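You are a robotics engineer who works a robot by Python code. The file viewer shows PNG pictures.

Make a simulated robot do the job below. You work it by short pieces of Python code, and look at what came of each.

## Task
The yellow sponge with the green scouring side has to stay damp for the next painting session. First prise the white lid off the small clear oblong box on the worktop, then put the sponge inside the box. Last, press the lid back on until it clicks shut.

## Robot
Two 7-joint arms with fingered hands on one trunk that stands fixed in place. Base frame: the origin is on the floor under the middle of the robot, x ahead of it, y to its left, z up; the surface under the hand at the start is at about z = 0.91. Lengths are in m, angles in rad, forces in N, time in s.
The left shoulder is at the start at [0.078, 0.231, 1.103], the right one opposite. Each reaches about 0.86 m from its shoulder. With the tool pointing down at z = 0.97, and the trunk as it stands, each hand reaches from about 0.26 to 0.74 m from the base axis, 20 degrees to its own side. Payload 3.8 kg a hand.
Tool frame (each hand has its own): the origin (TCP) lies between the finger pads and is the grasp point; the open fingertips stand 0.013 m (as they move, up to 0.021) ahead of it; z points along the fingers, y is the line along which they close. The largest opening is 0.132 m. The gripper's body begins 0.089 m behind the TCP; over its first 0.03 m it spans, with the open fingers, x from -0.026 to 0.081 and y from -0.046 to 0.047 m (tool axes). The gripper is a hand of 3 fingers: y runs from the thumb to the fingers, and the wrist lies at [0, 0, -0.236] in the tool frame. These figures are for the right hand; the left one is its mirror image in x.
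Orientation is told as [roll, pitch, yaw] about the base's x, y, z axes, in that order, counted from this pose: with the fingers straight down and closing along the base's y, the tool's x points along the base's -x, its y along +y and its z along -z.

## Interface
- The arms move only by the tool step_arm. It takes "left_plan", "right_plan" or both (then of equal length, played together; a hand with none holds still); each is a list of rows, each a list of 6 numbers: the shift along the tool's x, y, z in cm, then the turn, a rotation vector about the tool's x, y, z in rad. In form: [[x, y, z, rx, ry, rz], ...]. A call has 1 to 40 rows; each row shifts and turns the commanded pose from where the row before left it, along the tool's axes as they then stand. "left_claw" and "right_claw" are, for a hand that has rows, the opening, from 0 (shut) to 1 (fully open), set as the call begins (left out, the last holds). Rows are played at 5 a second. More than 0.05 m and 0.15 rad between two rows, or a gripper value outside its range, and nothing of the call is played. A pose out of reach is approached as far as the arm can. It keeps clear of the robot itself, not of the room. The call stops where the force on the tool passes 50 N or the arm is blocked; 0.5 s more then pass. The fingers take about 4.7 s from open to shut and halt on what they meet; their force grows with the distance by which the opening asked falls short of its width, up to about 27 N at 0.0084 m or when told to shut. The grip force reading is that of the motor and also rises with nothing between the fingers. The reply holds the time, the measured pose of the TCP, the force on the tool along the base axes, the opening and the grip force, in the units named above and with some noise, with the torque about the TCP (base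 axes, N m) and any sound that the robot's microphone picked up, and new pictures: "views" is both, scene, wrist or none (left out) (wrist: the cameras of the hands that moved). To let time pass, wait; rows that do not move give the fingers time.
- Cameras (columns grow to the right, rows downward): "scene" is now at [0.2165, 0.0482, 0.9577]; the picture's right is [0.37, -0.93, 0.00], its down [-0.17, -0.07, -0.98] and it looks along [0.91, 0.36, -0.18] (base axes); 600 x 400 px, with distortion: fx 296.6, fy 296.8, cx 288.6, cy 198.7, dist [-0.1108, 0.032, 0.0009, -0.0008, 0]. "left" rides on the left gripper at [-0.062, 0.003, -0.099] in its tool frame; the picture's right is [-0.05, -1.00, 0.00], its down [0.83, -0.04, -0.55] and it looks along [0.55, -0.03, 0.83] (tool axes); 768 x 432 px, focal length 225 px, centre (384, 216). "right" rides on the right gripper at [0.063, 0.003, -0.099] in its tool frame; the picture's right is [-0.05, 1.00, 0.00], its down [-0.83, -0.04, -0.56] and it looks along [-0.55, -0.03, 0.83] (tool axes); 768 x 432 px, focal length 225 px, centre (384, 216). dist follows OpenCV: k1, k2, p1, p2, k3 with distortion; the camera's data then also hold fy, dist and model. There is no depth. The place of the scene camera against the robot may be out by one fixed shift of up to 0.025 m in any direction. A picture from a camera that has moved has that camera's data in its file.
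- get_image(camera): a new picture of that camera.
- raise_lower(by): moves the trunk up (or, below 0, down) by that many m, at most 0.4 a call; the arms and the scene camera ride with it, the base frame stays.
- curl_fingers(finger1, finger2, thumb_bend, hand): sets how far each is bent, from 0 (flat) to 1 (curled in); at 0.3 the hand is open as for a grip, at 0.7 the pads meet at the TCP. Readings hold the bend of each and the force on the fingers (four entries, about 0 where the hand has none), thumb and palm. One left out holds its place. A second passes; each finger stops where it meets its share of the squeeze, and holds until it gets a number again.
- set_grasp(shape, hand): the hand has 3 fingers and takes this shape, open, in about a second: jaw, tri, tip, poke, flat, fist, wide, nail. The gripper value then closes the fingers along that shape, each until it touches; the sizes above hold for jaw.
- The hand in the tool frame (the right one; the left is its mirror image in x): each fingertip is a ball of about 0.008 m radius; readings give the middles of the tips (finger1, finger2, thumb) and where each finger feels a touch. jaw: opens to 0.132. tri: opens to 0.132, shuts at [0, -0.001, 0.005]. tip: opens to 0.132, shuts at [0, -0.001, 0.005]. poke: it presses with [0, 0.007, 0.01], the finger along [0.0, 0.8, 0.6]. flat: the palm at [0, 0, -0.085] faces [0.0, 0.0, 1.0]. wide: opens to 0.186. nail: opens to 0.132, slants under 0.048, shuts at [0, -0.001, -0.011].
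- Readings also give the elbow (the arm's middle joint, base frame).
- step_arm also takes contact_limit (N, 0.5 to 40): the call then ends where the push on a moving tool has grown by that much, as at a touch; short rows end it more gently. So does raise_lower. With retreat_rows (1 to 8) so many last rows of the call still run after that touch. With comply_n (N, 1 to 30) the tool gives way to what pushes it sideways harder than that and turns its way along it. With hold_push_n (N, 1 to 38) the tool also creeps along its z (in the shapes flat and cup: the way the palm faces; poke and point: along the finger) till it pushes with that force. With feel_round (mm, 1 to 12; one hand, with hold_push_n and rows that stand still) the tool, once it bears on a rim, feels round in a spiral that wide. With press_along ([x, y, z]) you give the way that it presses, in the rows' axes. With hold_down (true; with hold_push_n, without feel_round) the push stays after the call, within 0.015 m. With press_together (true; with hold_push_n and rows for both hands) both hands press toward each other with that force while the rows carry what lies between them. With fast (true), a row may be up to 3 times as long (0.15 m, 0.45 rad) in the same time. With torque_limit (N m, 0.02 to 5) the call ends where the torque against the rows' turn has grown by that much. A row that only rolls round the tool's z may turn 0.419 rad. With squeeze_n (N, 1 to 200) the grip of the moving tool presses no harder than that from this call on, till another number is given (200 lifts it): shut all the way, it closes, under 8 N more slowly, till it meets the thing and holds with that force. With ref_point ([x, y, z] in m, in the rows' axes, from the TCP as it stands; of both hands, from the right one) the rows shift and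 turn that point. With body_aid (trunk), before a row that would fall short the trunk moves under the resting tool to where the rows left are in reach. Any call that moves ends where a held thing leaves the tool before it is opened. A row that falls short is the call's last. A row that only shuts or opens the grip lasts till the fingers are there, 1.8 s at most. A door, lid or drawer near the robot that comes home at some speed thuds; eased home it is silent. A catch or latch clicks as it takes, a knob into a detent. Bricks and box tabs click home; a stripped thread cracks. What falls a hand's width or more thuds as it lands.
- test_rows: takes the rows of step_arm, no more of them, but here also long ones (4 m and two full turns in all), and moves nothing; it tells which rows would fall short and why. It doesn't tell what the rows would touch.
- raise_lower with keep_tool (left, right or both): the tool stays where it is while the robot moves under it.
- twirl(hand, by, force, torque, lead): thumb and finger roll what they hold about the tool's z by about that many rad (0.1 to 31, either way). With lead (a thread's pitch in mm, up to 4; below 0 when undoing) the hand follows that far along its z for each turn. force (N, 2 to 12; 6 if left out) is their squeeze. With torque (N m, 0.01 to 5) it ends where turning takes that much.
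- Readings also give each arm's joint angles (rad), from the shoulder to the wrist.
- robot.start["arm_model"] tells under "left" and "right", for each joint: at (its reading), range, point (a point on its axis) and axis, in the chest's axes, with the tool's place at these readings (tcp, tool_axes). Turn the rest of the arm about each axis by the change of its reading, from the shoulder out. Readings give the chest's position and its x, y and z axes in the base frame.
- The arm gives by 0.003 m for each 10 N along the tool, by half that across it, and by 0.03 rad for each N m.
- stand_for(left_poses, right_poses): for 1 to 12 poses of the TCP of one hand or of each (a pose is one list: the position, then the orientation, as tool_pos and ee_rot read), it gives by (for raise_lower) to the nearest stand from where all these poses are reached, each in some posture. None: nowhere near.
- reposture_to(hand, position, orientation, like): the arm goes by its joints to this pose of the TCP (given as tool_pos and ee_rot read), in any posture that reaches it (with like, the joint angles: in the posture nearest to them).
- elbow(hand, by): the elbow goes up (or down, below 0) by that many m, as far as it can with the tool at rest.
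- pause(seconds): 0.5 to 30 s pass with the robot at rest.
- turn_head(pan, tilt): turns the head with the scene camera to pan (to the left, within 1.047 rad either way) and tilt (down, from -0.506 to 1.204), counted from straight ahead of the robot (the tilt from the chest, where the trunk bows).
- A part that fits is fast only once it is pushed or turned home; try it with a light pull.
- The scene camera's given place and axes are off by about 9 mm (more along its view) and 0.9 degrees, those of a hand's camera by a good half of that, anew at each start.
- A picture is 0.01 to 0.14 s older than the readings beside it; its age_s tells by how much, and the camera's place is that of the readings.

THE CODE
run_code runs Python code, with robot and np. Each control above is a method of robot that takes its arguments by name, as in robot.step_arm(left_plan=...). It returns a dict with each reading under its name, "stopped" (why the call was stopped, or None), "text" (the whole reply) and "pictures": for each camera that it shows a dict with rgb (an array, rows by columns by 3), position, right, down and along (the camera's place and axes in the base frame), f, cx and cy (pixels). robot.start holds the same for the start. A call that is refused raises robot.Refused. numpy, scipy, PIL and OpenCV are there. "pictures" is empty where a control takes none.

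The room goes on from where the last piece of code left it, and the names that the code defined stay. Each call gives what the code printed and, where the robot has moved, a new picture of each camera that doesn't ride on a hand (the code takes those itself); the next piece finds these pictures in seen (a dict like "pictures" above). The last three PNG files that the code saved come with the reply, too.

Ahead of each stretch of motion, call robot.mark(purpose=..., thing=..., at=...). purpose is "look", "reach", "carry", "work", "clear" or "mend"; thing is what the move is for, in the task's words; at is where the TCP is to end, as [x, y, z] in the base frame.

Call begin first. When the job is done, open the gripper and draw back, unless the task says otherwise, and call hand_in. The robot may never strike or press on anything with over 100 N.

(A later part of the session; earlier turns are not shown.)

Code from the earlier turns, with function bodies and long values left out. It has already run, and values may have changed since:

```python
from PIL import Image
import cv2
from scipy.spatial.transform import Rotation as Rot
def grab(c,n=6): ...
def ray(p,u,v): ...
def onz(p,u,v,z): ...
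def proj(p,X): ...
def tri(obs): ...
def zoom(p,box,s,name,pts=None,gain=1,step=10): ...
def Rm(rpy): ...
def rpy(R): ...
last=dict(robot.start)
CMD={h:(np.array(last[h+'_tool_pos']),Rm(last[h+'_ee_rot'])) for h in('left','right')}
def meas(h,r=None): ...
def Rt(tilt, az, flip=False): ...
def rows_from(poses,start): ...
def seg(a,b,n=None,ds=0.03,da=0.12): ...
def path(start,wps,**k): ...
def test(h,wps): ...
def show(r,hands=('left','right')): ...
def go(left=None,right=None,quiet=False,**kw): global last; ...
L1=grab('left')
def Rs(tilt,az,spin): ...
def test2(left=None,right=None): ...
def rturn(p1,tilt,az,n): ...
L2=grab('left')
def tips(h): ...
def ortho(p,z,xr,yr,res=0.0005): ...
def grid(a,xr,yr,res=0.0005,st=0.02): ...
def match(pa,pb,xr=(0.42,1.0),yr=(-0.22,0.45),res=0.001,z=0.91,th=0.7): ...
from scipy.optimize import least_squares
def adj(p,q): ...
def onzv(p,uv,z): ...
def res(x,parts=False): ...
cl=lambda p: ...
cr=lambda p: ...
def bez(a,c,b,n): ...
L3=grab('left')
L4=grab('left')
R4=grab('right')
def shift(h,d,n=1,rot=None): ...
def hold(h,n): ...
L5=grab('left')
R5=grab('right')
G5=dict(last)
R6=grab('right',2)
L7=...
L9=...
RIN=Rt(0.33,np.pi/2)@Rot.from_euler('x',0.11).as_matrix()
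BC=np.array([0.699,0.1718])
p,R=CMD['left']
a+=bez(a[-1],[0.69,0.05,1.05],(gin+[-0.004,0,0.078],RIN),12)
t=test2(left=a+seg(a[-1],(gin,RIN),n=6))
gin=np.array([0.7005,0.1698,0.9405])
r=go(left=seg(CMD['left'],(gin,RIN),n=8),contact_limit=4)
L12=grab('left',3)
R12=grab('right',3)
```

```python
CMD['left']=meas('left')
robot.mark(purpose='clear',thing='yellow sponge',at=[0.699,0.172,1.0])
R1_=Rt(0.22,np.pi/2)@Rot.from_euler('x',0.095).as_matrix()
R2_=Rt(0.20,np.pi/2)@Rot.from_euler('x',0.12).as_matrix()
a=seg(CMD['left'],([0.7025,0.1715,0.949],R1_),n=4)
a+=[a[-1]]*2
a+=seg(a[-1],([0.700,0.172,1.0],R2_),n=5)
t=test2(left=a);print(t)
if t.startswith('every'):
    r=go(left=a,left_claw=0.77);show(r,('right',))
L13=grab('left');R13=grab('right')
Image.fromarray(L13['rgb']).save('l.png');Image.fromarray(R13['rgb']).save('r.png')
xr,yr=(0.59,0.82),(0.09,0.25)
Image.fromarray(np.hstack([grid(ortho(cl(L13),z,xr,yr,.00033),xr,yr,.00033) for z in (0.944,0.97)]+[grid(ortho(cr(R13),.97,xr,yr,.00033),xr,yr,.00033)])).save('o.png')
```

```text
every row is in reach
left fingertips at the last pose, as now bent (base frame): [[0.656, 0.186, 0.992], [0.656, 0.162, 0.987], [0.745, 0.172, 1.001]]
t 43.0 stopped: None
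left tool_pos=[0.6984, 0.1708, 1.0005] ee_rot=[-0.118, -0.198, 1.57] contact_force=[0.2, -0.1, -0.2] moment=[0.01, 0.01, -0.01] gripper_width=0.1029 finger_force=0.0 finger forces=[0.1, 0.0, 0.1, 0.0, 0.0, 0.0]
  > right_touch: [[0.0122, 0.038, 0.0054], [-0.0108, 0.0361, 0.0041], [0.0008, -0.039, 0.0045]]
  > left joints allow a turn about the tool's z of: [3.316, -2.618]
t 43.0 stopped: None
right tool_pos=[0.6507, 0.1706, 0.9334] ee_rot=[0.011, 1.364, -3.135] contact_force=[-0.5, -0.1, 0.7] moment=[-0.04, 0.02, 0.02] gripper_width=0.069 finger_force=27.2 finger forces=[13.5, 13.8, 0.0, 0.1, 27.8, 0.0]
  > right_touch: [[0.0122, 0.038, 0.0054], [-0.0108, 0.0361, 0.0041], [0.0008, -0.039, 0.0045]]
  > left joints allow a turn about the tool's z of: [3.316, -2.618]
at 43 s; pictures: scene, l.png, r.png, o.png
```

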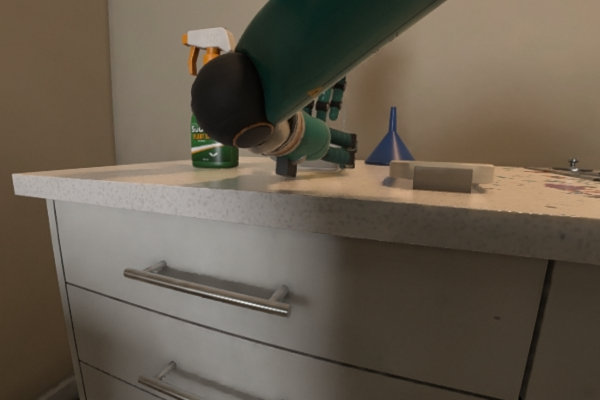

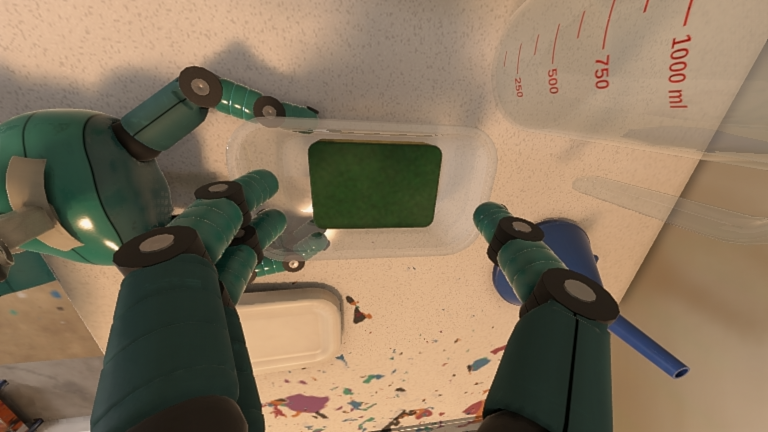

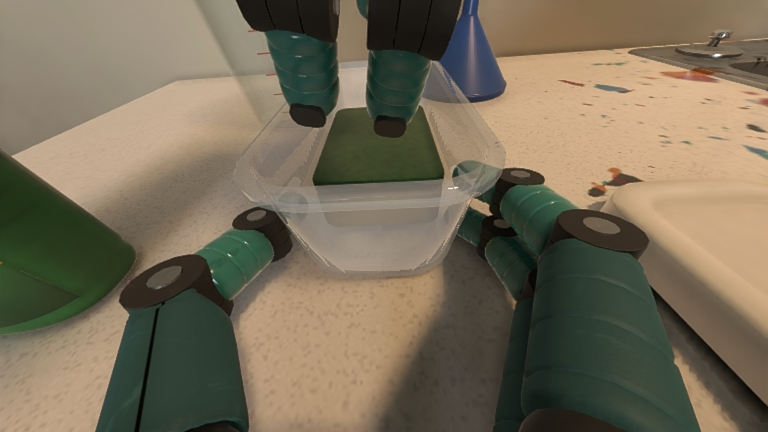

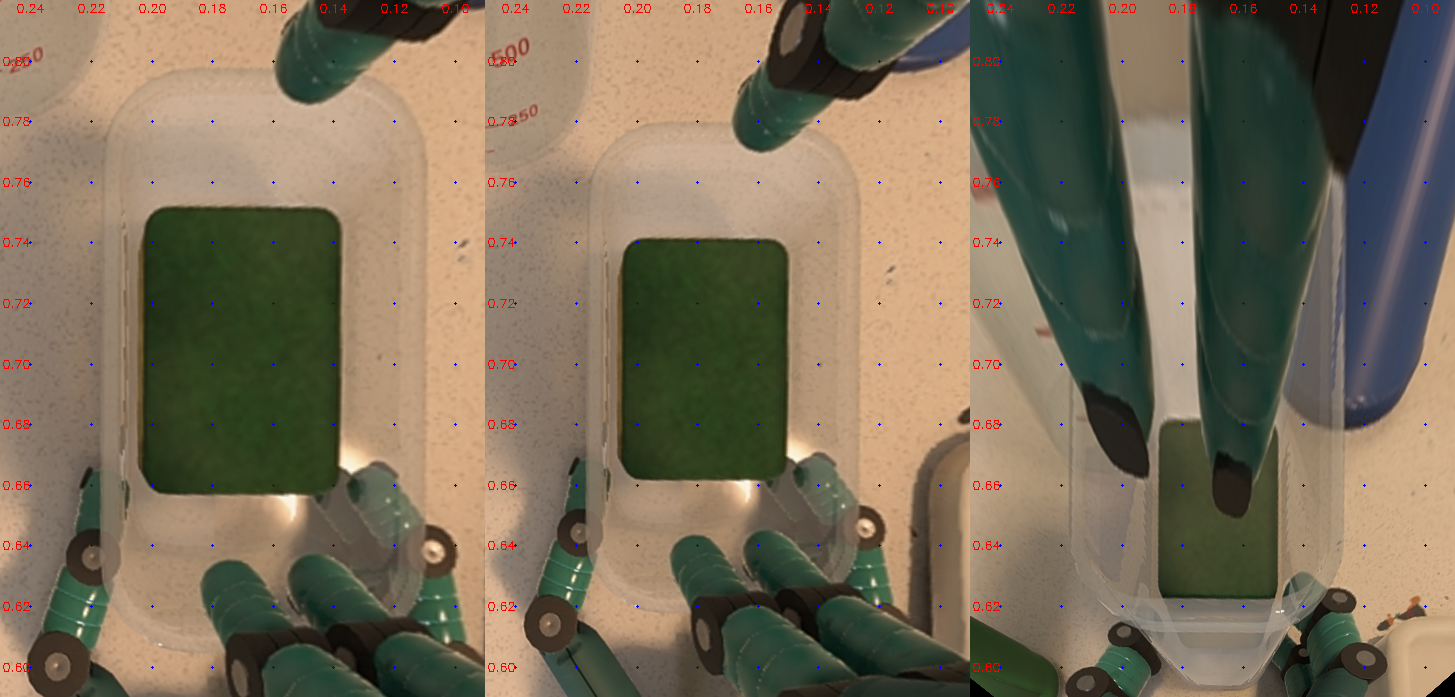

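```python
CMD['left']=meas('left')
RL2=Rt(0.10,0)
robot.mark(purpose='reach',thing='white lid',at=[0.587,0.009,0.929])
a=bez(CMD['left'],[0.675,0.03,1.04],([0.585,0.009,0.965],RL2),14)
t=test2(left=a);print(t)
if t.startswith('every'):
    r=go(left=a,left_claw=0.88,squeeze_n=200)
L14=grab('left');R14=grab('right')
Image.fromarray(L14['rgb']).save('l.png');Image.fromarray(R14['rgb']).save('r.png')
xr,yr=(0.48,0.70),(-0.07,0.09)
Image.fromarray(np.hstack([grid(ortho(cl(I),0.928,xr,yr,.00033),xr,yr,.00033) for I in (L14,L9,L13)])).save('o.png')
```

```text
every row is in reach
left fingertips at the last pose, as now bent (base frame): [[0.599, 0.069, 0.96], [0.575, 0.069, 0.957], [0.587, -0.05, 0.96]]
t 46.3 stopped: None
left tool_pos=[0.5876, 0.0099, 0.9651] ee_rot=[0.0, -0.107, 0.001] contact_force=[-0.7, 0.0, -0.7] moment=[-0.01, 0.02, 0.01] gripper_width=0.1147 finger_force=0.0 finger forces=[0.0, 0.2, 0.1, 0.1, 0.0, 0.0]
  > right_touch: [[0.0118, 0.0384, 0.005], [-0.0106, 0.0366, 0.0044], [-0.0005, -0.0394, 0.0042]]
  > left joints allow a turn about the tool's z of: [2.443, -3.84]
at 46 s; pictures: scene, l.png, r.png, o.png
```

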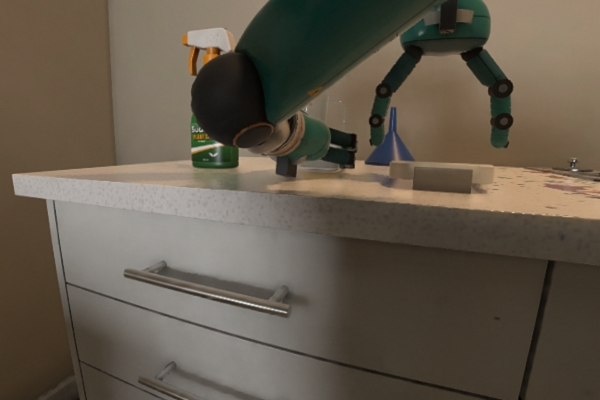

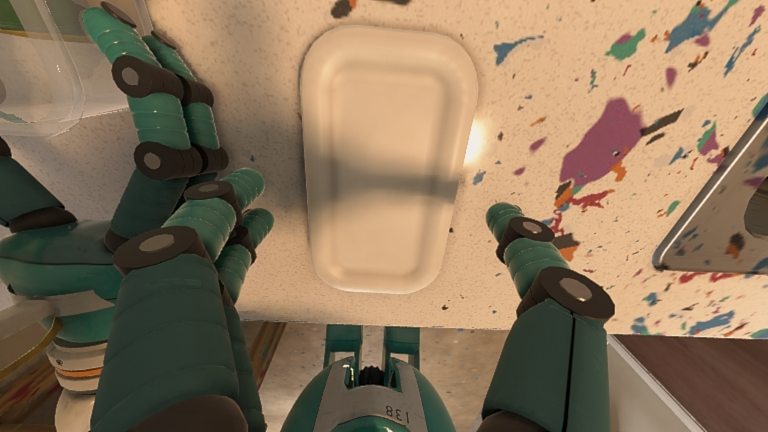

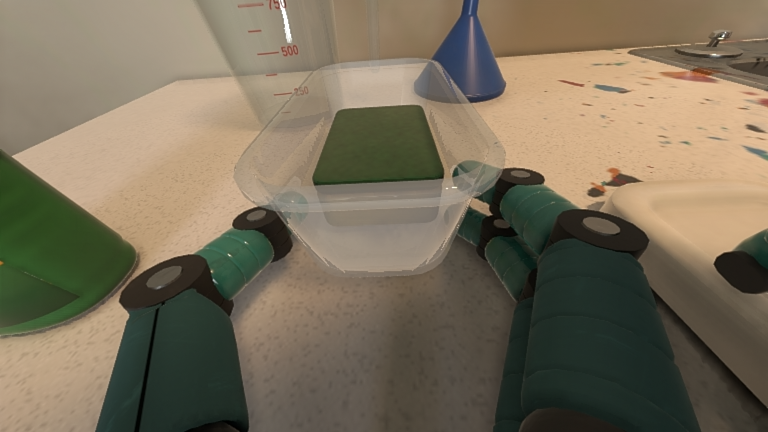

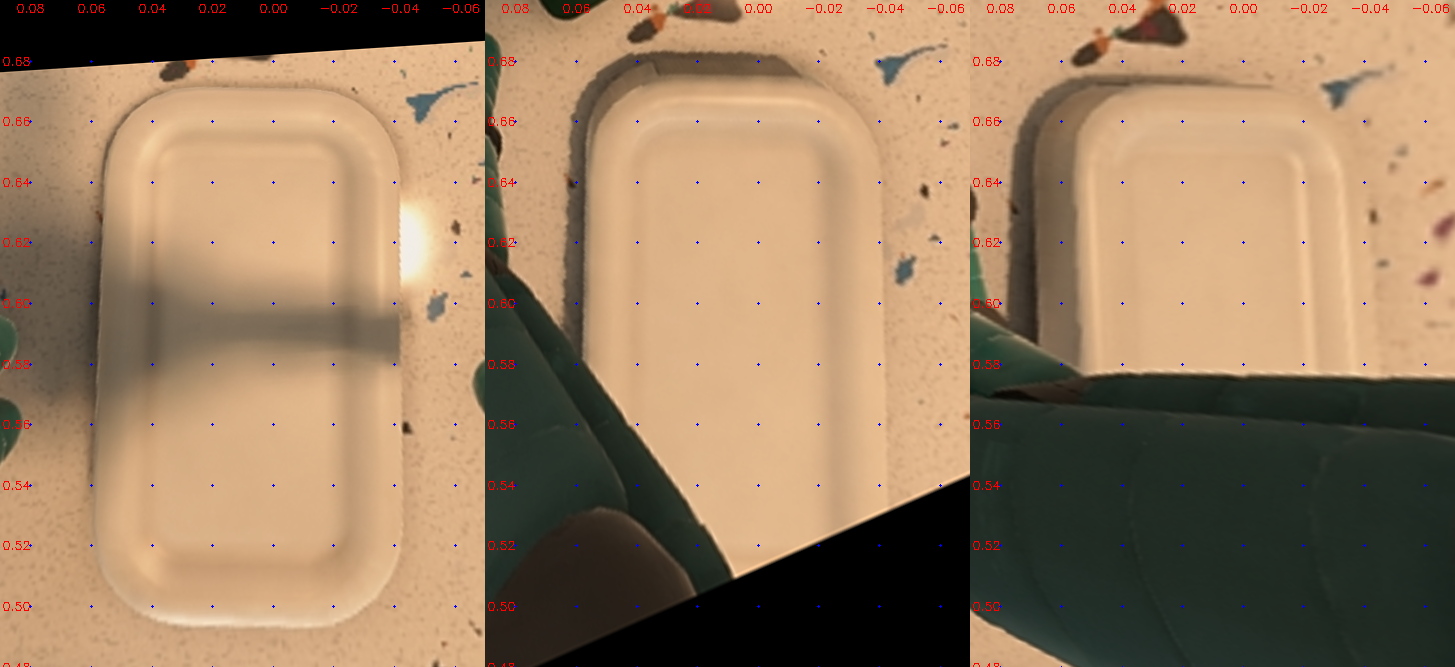

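```python
from scipy.spatial import ConvexHull
from scipy.ndimage import map_coordinates,gaussian_filter
def rrect(L,W,r,z,n=10):
    o=[]
    for sx,sy,a0 in((1,1,0),(-1,1,90),(-1,-1,180),(1,-1,270)):
        a=np.radians(np.linspace(a0,a0+90,n));o.append(np.stack([sx*(L/2-r)+r*np.cos(a),sy*(W/2-r)+r*np.sin(a),np.full(n,z)],1))
    return np.vstack(o)
def lidpts(sh):
    L,W,r,c=sh
    o=[rrect(L,W,r,-0.016)]
    for a in np.radians([0,22,45,68,90]):
        i=c*(1-np.cos(a));o.append(rrect(L-2*i,W-2*i,r-i,-c+c*np.sin(a)))
    return np.vstack(o)
def place(pts,q): return pts@Rot.from_rotvec(q[3:6]).as_matrix().T+q[:3]
def sil(p,pts):
    uv=proj(p,pts);h=ConvexHull(uv);return uv[h.vertices],h.equations
def edges(p,pts,w=5,st=4):
    poly,_=sil(p,pts);I=gaussian_filter(p['rgb'].astype(float),(0.6,0.6,0));out=[];acc=0
    for a,b in zip(poly,np.roll(poly,-1,0)):
        l=np.linalg.norm(b-a);d=(b-a)/l;n=np.array([d[1],-d[0]])
        while acc<l:
            c=a+d*acc;acc+=st
            if not(w+2<c[0]<I.shape[1]-w-2 and w+2<c[1]<I.shape[0]-w-2): continue
            s=np.arange(-w,w+.01,.25);pr=np.mean([np.stack([map_coordinates(I[...,k],[c[1]+s*n[1]+e*d[1],c[0]+s*n[0]+e*d[0]],order=1) for k in range(3)],1) for e in(-1.5,0,1.5)],0)
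            if pr[0,0]<110: continue
            g=gaussian_filter(np.linalg.norm(np.gradient(pr,axis=0),axis=1),1.5);k=g.argmax()
            if g[k]>2.5 and 1<k<len(s)-2: out.append(c+s[k]*n)
        acc-=l
    return np.array(out)
def sd(p,pts,e):
    _,eq=sil(p,pts);return (e@eq[:,:2].T+eq[:,2]).max(1)
def fit(views,f,x0,sig,ws=(6,4,2.5)):
    x=np.array(x0,float)
    for w in ws:
        E=[edges(p,f(x,i),w) for i,p in enumerate(views)]
        def rs(y):
            o=np.concatenate([sd(p,f(y,i),e) for i,(p,e) in enumerate(zip(views,E))]);return np.concatenate([o/(1+(o/0.7)**2)**.4,(y-x0)/sig])
        x=least_squares(rs,x,x_scale=sig,diff_step=None).x
    print([ (len(e),round(float(np.median(abs(sd(p,f(x,i),e)))),2)) for i,(p,e) in enumerate(zip(views,E))]);return x
def over(p,ptsl,s=2):
    a=cv2.resize(p['rgb'],None,fx=s,fy=s,interpolation=cv2.INTER_CUBIC)
    for pts in ptsl: cv2.polylines(a,[((sil(p,pts)[0]+.5)*s*8).astype(np.int32)],True,(255,0,0),1,cv2.LINE_AA,3)
    return a
vs=[cl(L1),cl(L2),cl(L3),cl(L4)]
x=fit(vs,lambda y,i:place(lidpts(y[4:]),np.array([*y[:3],0,0,y[3]])),np.array([.739,.1715,.978,0,.170,.098,.024,.003]),np.array([.005,.005,.002,.02,.003,.002,.004,.001]))
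print(x.round(4));SH=x[4:];Q0=np.array([*x[:3],0,0,x[3]]);LP=lidpts(SH)
def fitlid(views,q0,ws=(6,4,2.5)): return fit(views,lambda y,i:place(LP,y),np.array(q0,float),np.array([.01]*3+[.05]*3),ws)
q14=fitlid([cl(L14)],[.586,.008,.930,0,.04,0]);print(q14.round(4))
S14=grab('scene')
Image.fromarray(over(cl(L14),[place(LP,q14)])).save('l.png');Image.fromarray(over(cr(R14),[place(LP,q14)[place(LP,q14)[:,0]>0.6]])).save('r.png');Image.fromarray(over(cr(R4),[place(LP,Q0)])).save('o.png')
```

```text
[(97, 0.27), (96, 0.24), (154, 0.29), (118, 0.52)]
[ 0.738   0.1718  0.9789 -0.0041  0.1674  0.097   0.0265  0.0029]
[(147, 0.3)]
[ 0.5865  0.0079  0.9338 -0.0113  0.0558 -0.0108]
at 46 s; pictures: l.png, r.png, o.png
```

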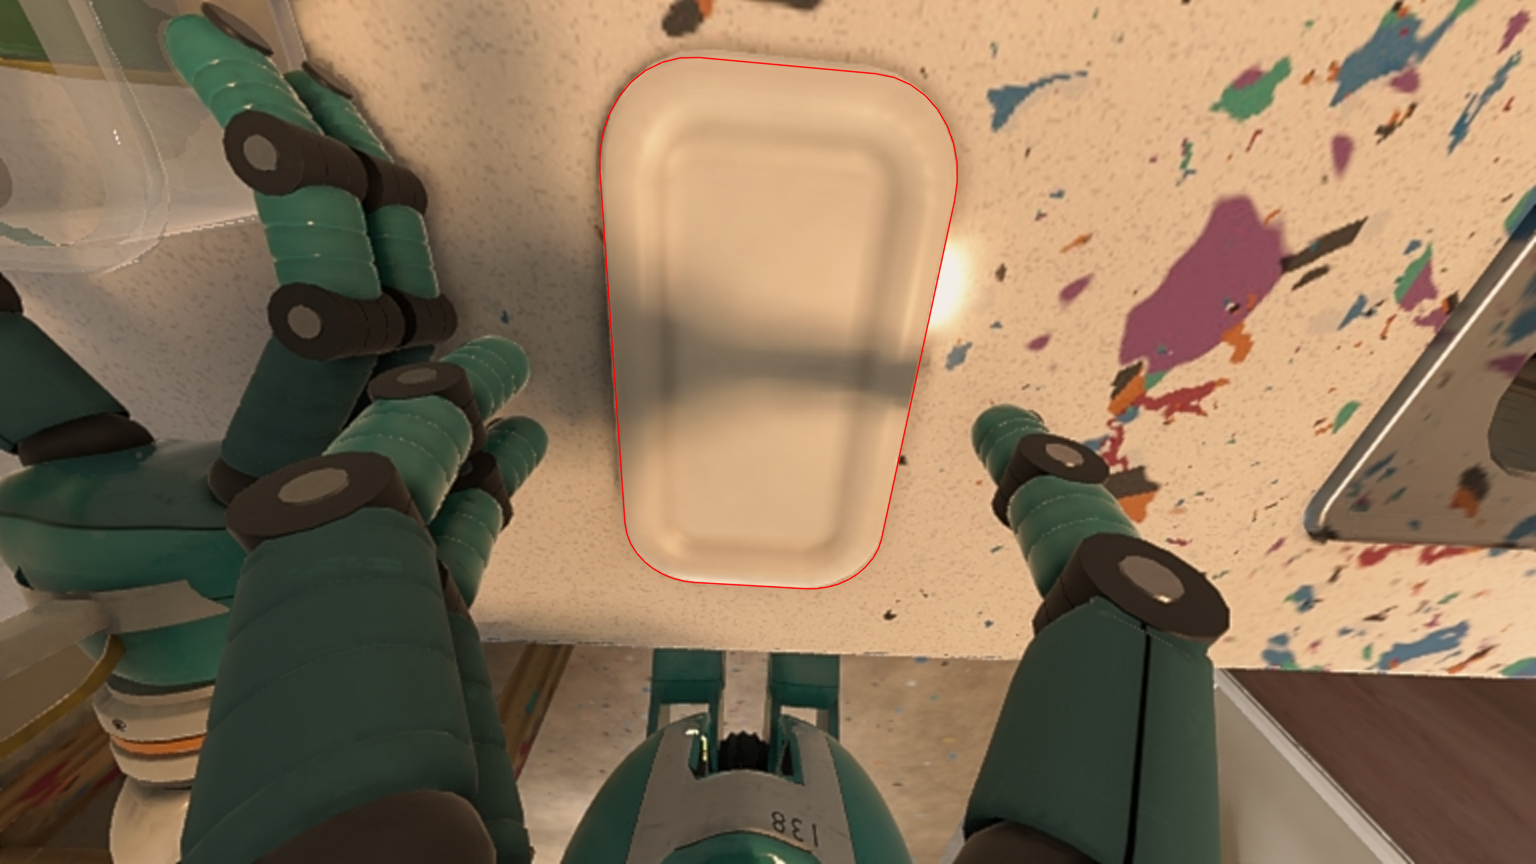

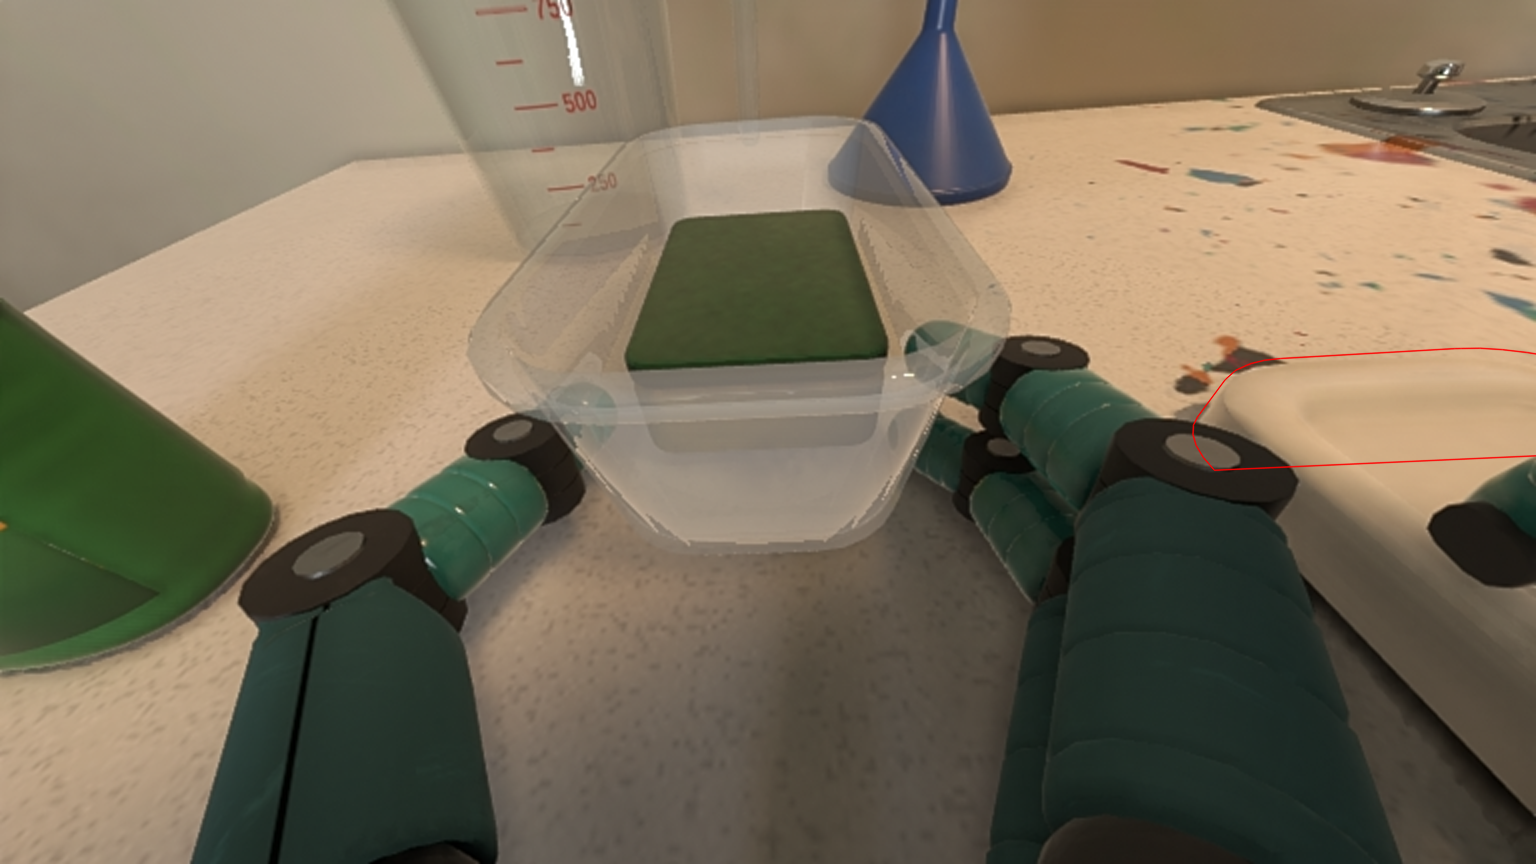

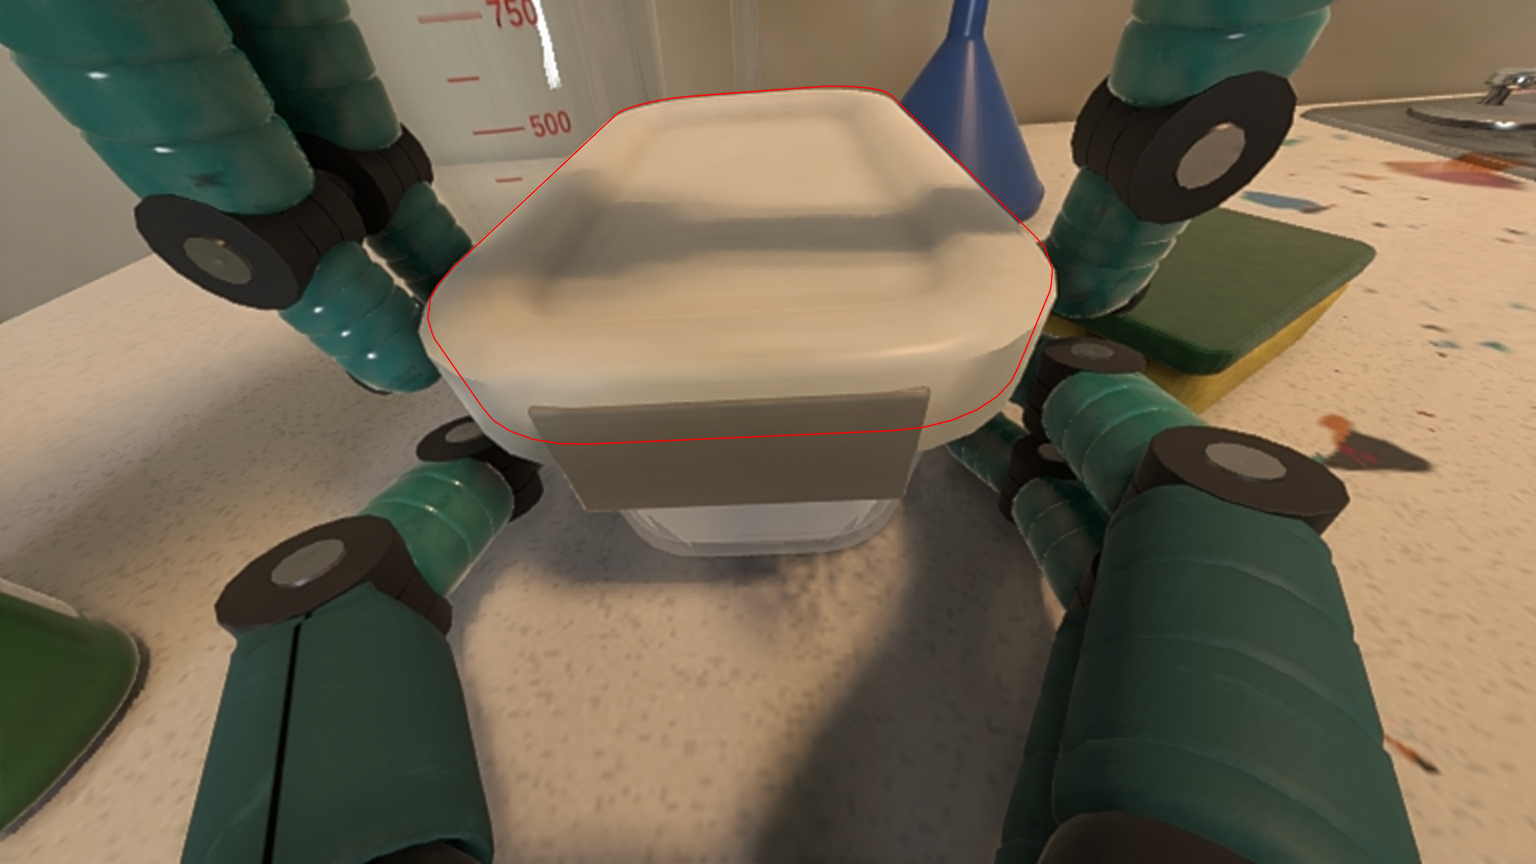

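```python
CMD['left']=meas('left')
g=np.array([0.5868,0.0083,0.9265]);RG=Rt(0.05,-0.006)
a=seg(CMD['left'],(g+[0,0,0.006],RG),n=3);a+=seg(a[-1],(g,RG),n=2)
r=go(left=a,left_claw=0.82)
if not r['stopped'] and np.linalg.norm(meas('left')[0]-g)<0.003:
    r=go(left=hold('left',5),left_claw=0)
print(r['left_fingertips'])
L15=grab('left');R15=grab('right');S15=grab('scene');G15=meas('left')
Image.fromarray(L15['rgb']).save('l.png');Image.fromarray(R15['rgb']).save('r.png');zoom(S15,(350,110,530,210),7,'s.png')
```

```text
t 47.7 stopped: None
left tool_pos=[0.5852, 0.0092, 0.9259] ee_rot=[0.005, -0.051, 0.002] contact_force=[0.0, -0.5, 0.5] moment=[-0.02, 0.06, 0.01] gripper_width=0.1077 finger_force=0.1 finger forces=[0.0, 0.0, 0.1, 0.0, 0.1, 0.0]
  > right_touch: [[0.0116, 0.0375, 0.0044], [-0.0106, 0.0365, 0.0052], [0.0006, -0.0393, 0.0044]]
  > left joints allow a turn about the tool's z of: [2.443, -3.665]
t 49.6 stopped: None
left tool_pos=[0.5853, 0.0092, 0.926] ee_rot=[0.005, -0.051, 0.002] contact_force=[0.0, 0.4, 0.0] moment=[-0.01, -0.02, -0.01] gripper_width=0.087 finger_force=27.3 finger forces=[14.0, 13.7, 0.0, 0.0, 27.7, 0.1]
  > left_touch: [[-0.0107, 0.0471, 0.0052], [0.0123, 0.047, 0.005], [-0.0001, -0.0507, 0.0]]
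  > right_touch: [[0.0119, 0.0371, 0.0051], [-0.0107, 0.0357, 0.0049], [0.0005, -0.0388, 0.0041]]
  > left joints allow a turn about the tool's z of: [2.443, -3.665]
[[-0.0126, 0.052, 0.005], [0.0124, 0.0521, 0.0055], [0.0003, -0.056, 0.0037]]
at 50 s; pictures: scene, l.png, r.png, s.png
```

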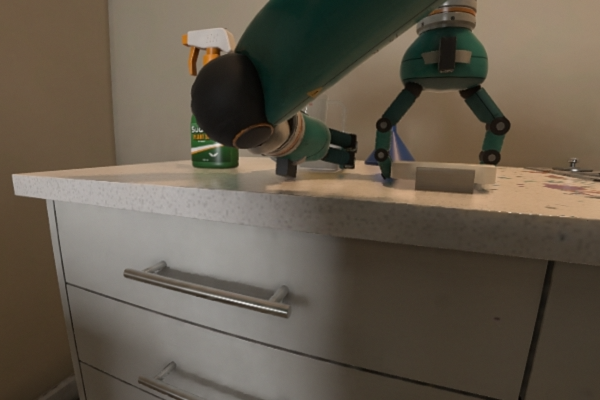

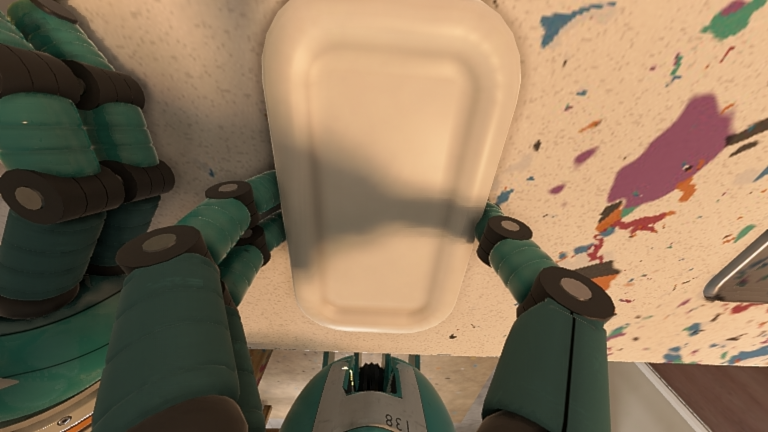

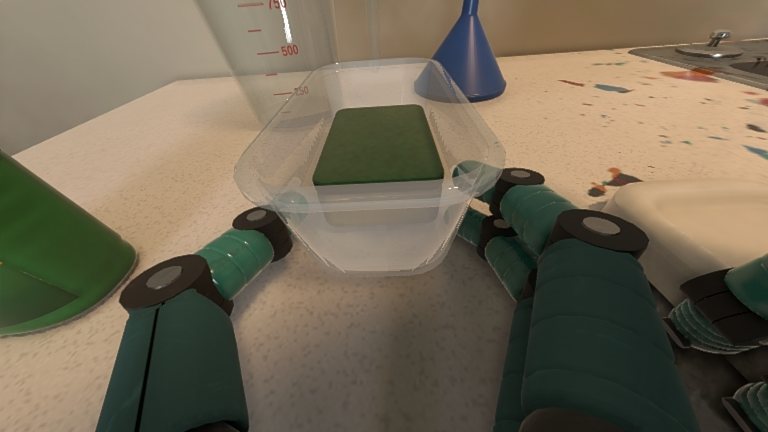

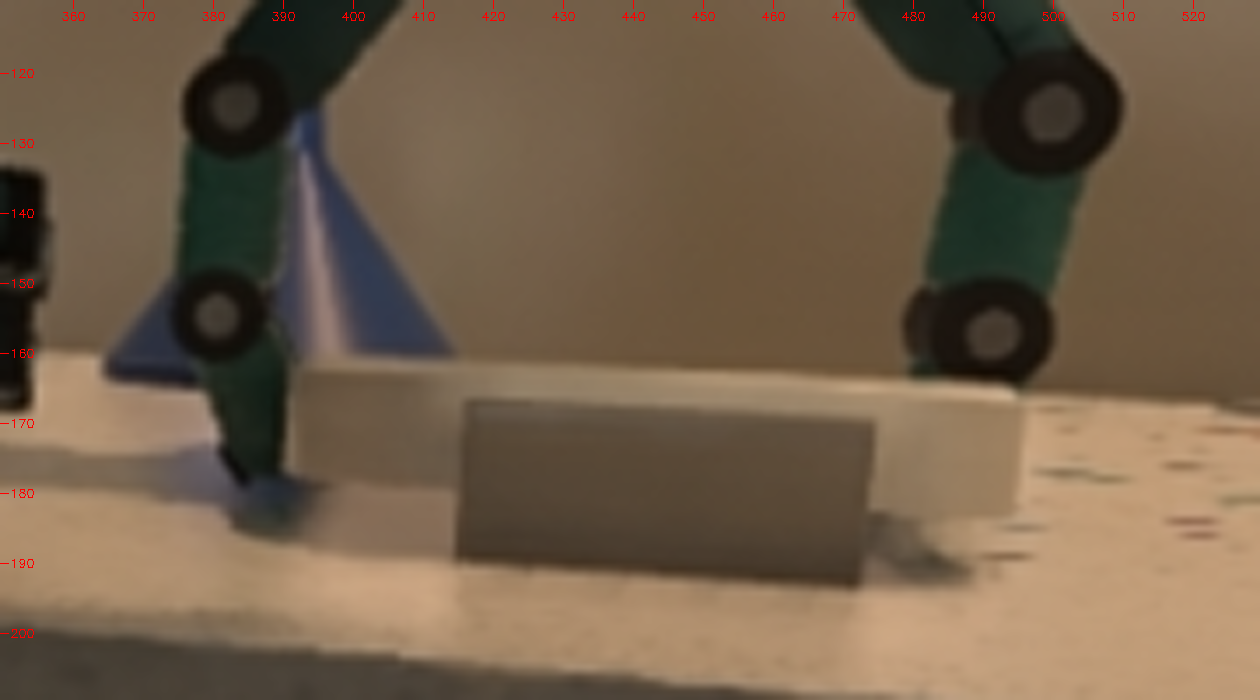

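```python
CMD['left']=meas('left');p,R=CMD['left']
RSEAT=Rot.from_rotvec([0,-0.052,0]).as_matrix()@R
robot.mark(purpose='carry',thing='white lid',at=[0.697,0.174,0.978])
a=seg(CMD['left'],(p+[0.012,0,0.034],RSEAT),n=3)
a+=bez(a[-1],[0.69,0.005,1.03],([0.697,0.174,1.008],RSEAT),10)
a+=seg(a[-1],([0.697,0.174,0.997],RSEAT),n=2)
t=test2(left=a);print(t)
if t.startswith('every'): r=go(left=a)
L16=grab('left');R16=grab('right')
Image.fromarray(L16['rgb']).save('l.png')
zoom(R16,(140,0,600,300),3,'r.png',step=20);zoom(R5,(140,0,600,300),3,'r5.png',step=20)
```

```text
every row is in reach
left fingertips at the last pose, as now bent (base frame): [[0.711, 0.225, 0.992], [0.687, 0.225, 0.989], [0.699, 0.117, 0.991]]
t 53.2 stopped: None
left tool_pos=[0.6991, 0.1721, 0.9945] ee_rot=[0.001, -0.102, 0.001] contact_force=[0.1, -0.5, -1.2] moment=[0.03, -0.01, -0.01] gripper_width=0.0869 finger_force=26.8 finger forces=[13.8, 13.8, 0.1, 0.0, 27.6, 0.0]
  > left_touch: [[-0.0105, 0.047, 0.0047], [0.0121, 0.0476, 0.0045], [-0.0003, -0.0508, 0.0012]]
  > right_touch: [[0.0127, 0.0381, 0.0053], [-0.0107, 0.0363, 0.0046], [-0.0006, -0.0397, 0.0041]]
  > left joints allow a turn about the tool's z of: [1.745, -4.189]
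at 53 s; pictures: scene, l.png, r.png, r5.png
```

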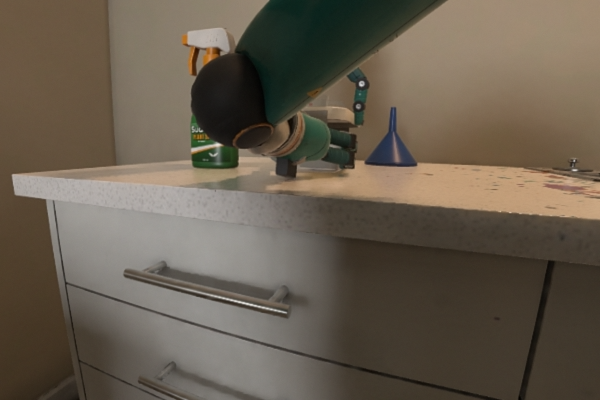

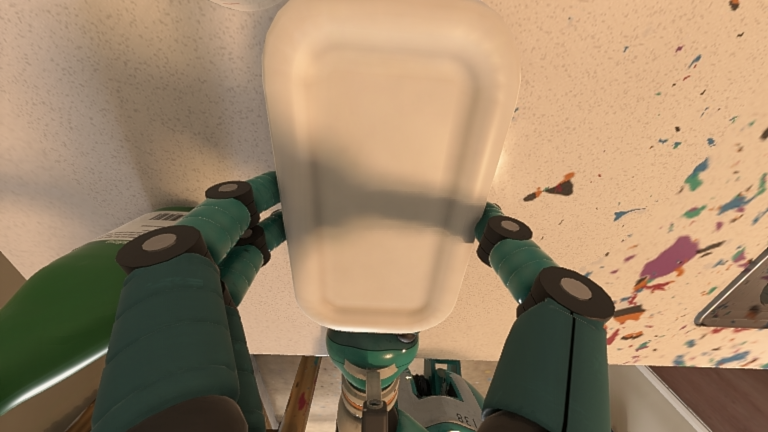

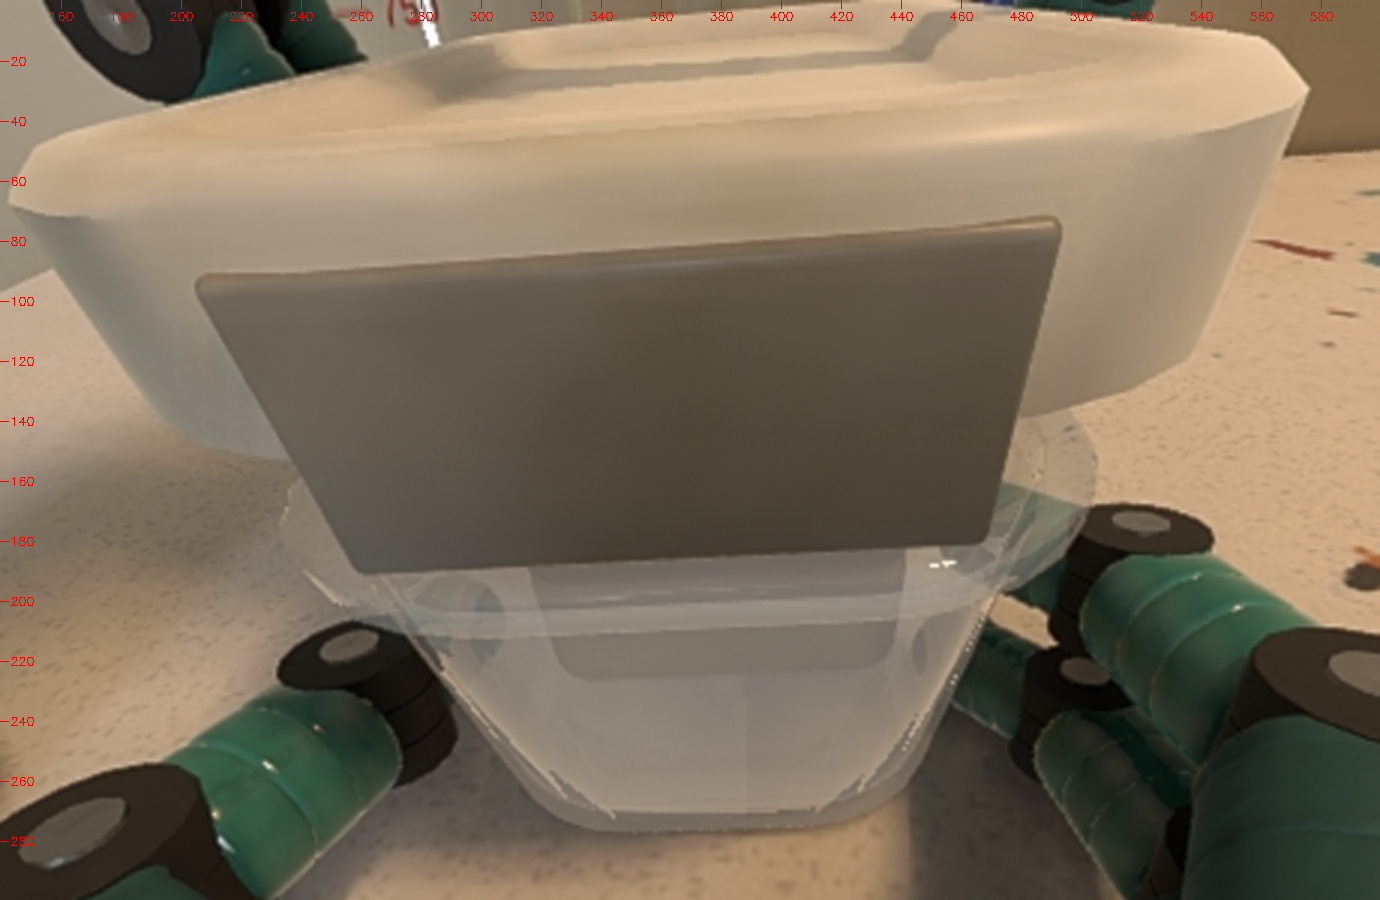

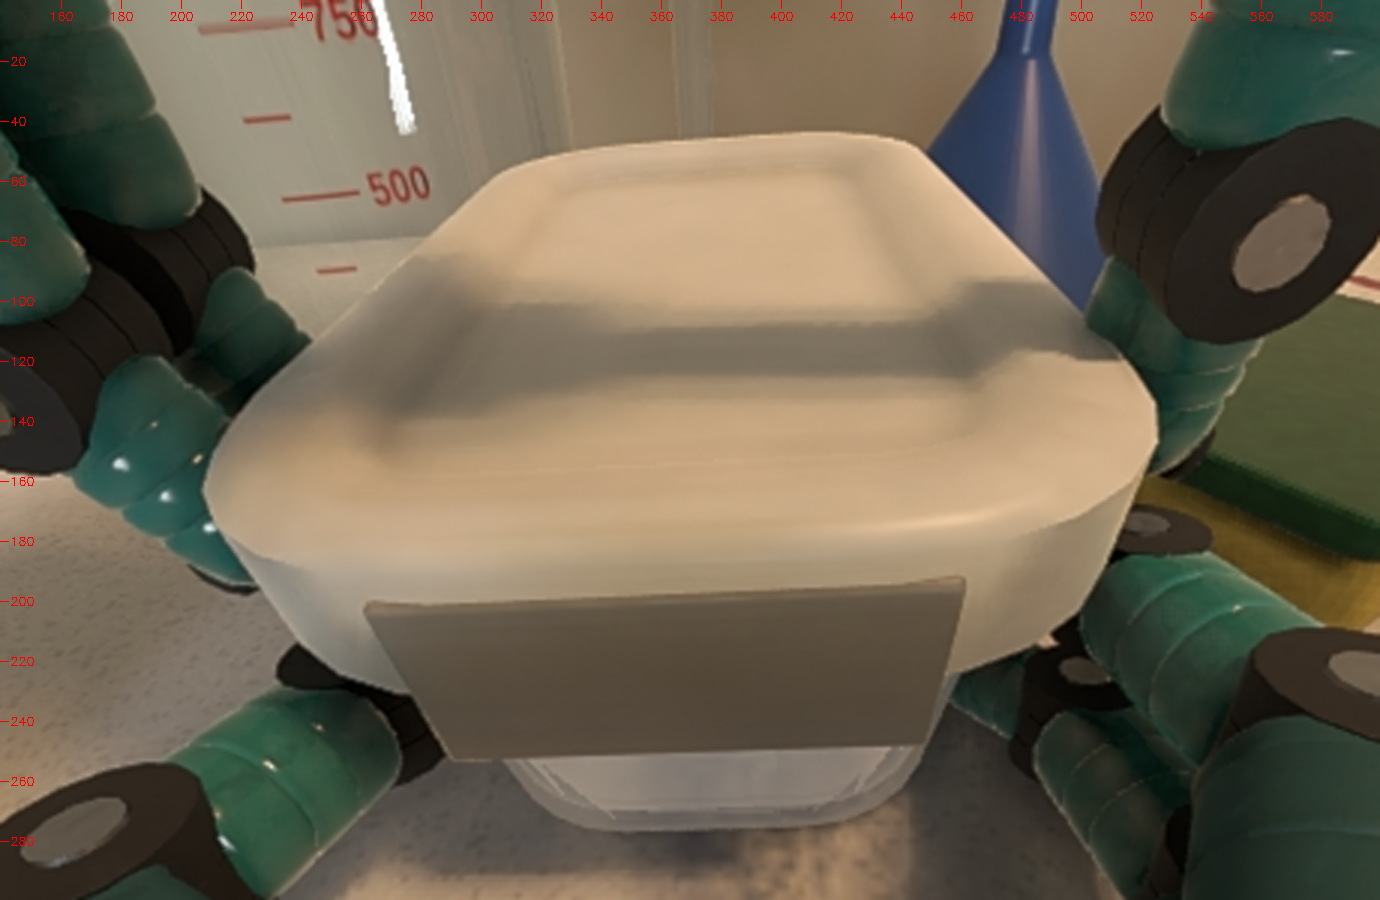

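```python
def onx(p,u,v,x):
    d=ray(p,u,v);return p['position']+d*(x-p['position'][0])/d[0]
def tabfit(Rp,uv):
    c=cr(Rp);uv0=[(261,201),(461.5,192),(290,252.5),(448,247.5)]
    xf=c['position'][0]+(0.6530-cr(R5)['position'][0])
    F=np.array([onx(c,*u,xf) for u in uv0]);m=F.mean(0)
    s=least_squares(lambda y:np.concatenate([(proj(c,place(F-m,y)+m)-uv).ravel(),y[3:]/0.03]),np.zeros(6),x_scale=.01)
    print('seat',F.round(4).tolist(),'offset',s.x.round(4),s.fun.round(1));return s.x,m
o,m=tabfit(R16,np.array([(203.5,92.5),(494.5,72.5),(259,191),(468,180.5)]))
tabfit(R6,np.array([(239,156),(475,143),(274.5,227),(458,220)]))
q5=fitlid([cl(L5)],Q0,(4,3,2));print('closed',q5.round(4))
q7=fitlid([cl(L7)],[.585,.008,.941,0,0,0],(4,3,2));print('L7',q7.round(4))
q16=fitlid([cl(L16)],[.70,.171,.998,0,0,0],(8,4,2));print('now',q16.round(4))
print(G5['right_tool_pos'],last['right_tool_pos'],G5['right_ee_rot'],last['right_ee_rot'])
Image.fromarray(over(cl(L16),[place(LP,q16)])).save('l.png');Image.fromarray(over(cr(R16),[place(LP,q16)])).save('r.png')
S16=grab('scene',10);zoom(S16,(290,80,380,180),10,'s.png')
```

```text
seat [[0.6129, 0.1968, 0.9735], [0.6129, 0.1475, 0.973], [0.6129, 0.1974, 0.9517], [0.6129, 0.1475, 0.9506]] offset [ 0.0006 -0.0012  0.0247 -0.0067 -0.0077  0.0108] [ 0.1 -0.1  0.2 -0.3  0.2  0.2 -0.6  0.4 -0.2 -0.3  0.4]
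seat [[0.6522, 0.1963, 0.9739], [0.6522, 0.1468, 0.9734], [0.6522, 0.1969, 0.952], [0.6522, 0.1469, 0.9509]] offset [ 0.0002 -0.0007  0.0124  0.0017  0.0289  0.0096] [-0.8 -0.4  0.4 -0.   1.5  0.3 -1.   0.2  0.1  1.   0.3]
[(138, 0.13)]
closed [ 7.383e-01  1.712e-01  9.800e-01  7.600e-03  3.000e-04 -1.220e-02]
[(108, 0.13)]
L7 [ 0.5846  0.0062  0.9432  0.0295 -0.0086 -0.0146]
[(122, 0.33)]
now [ 0.6975  0.1707  1.0018  0.0102  0.0068 -0.0114]
[0.691, 0.1701, 0.9331] [0.6507, 0.1706, 0.9334] [0.007, 1.362, -3.135] [0.011, 1.364, -3.133]
at 53 s; pictures: l.png, r.png, s.png
```

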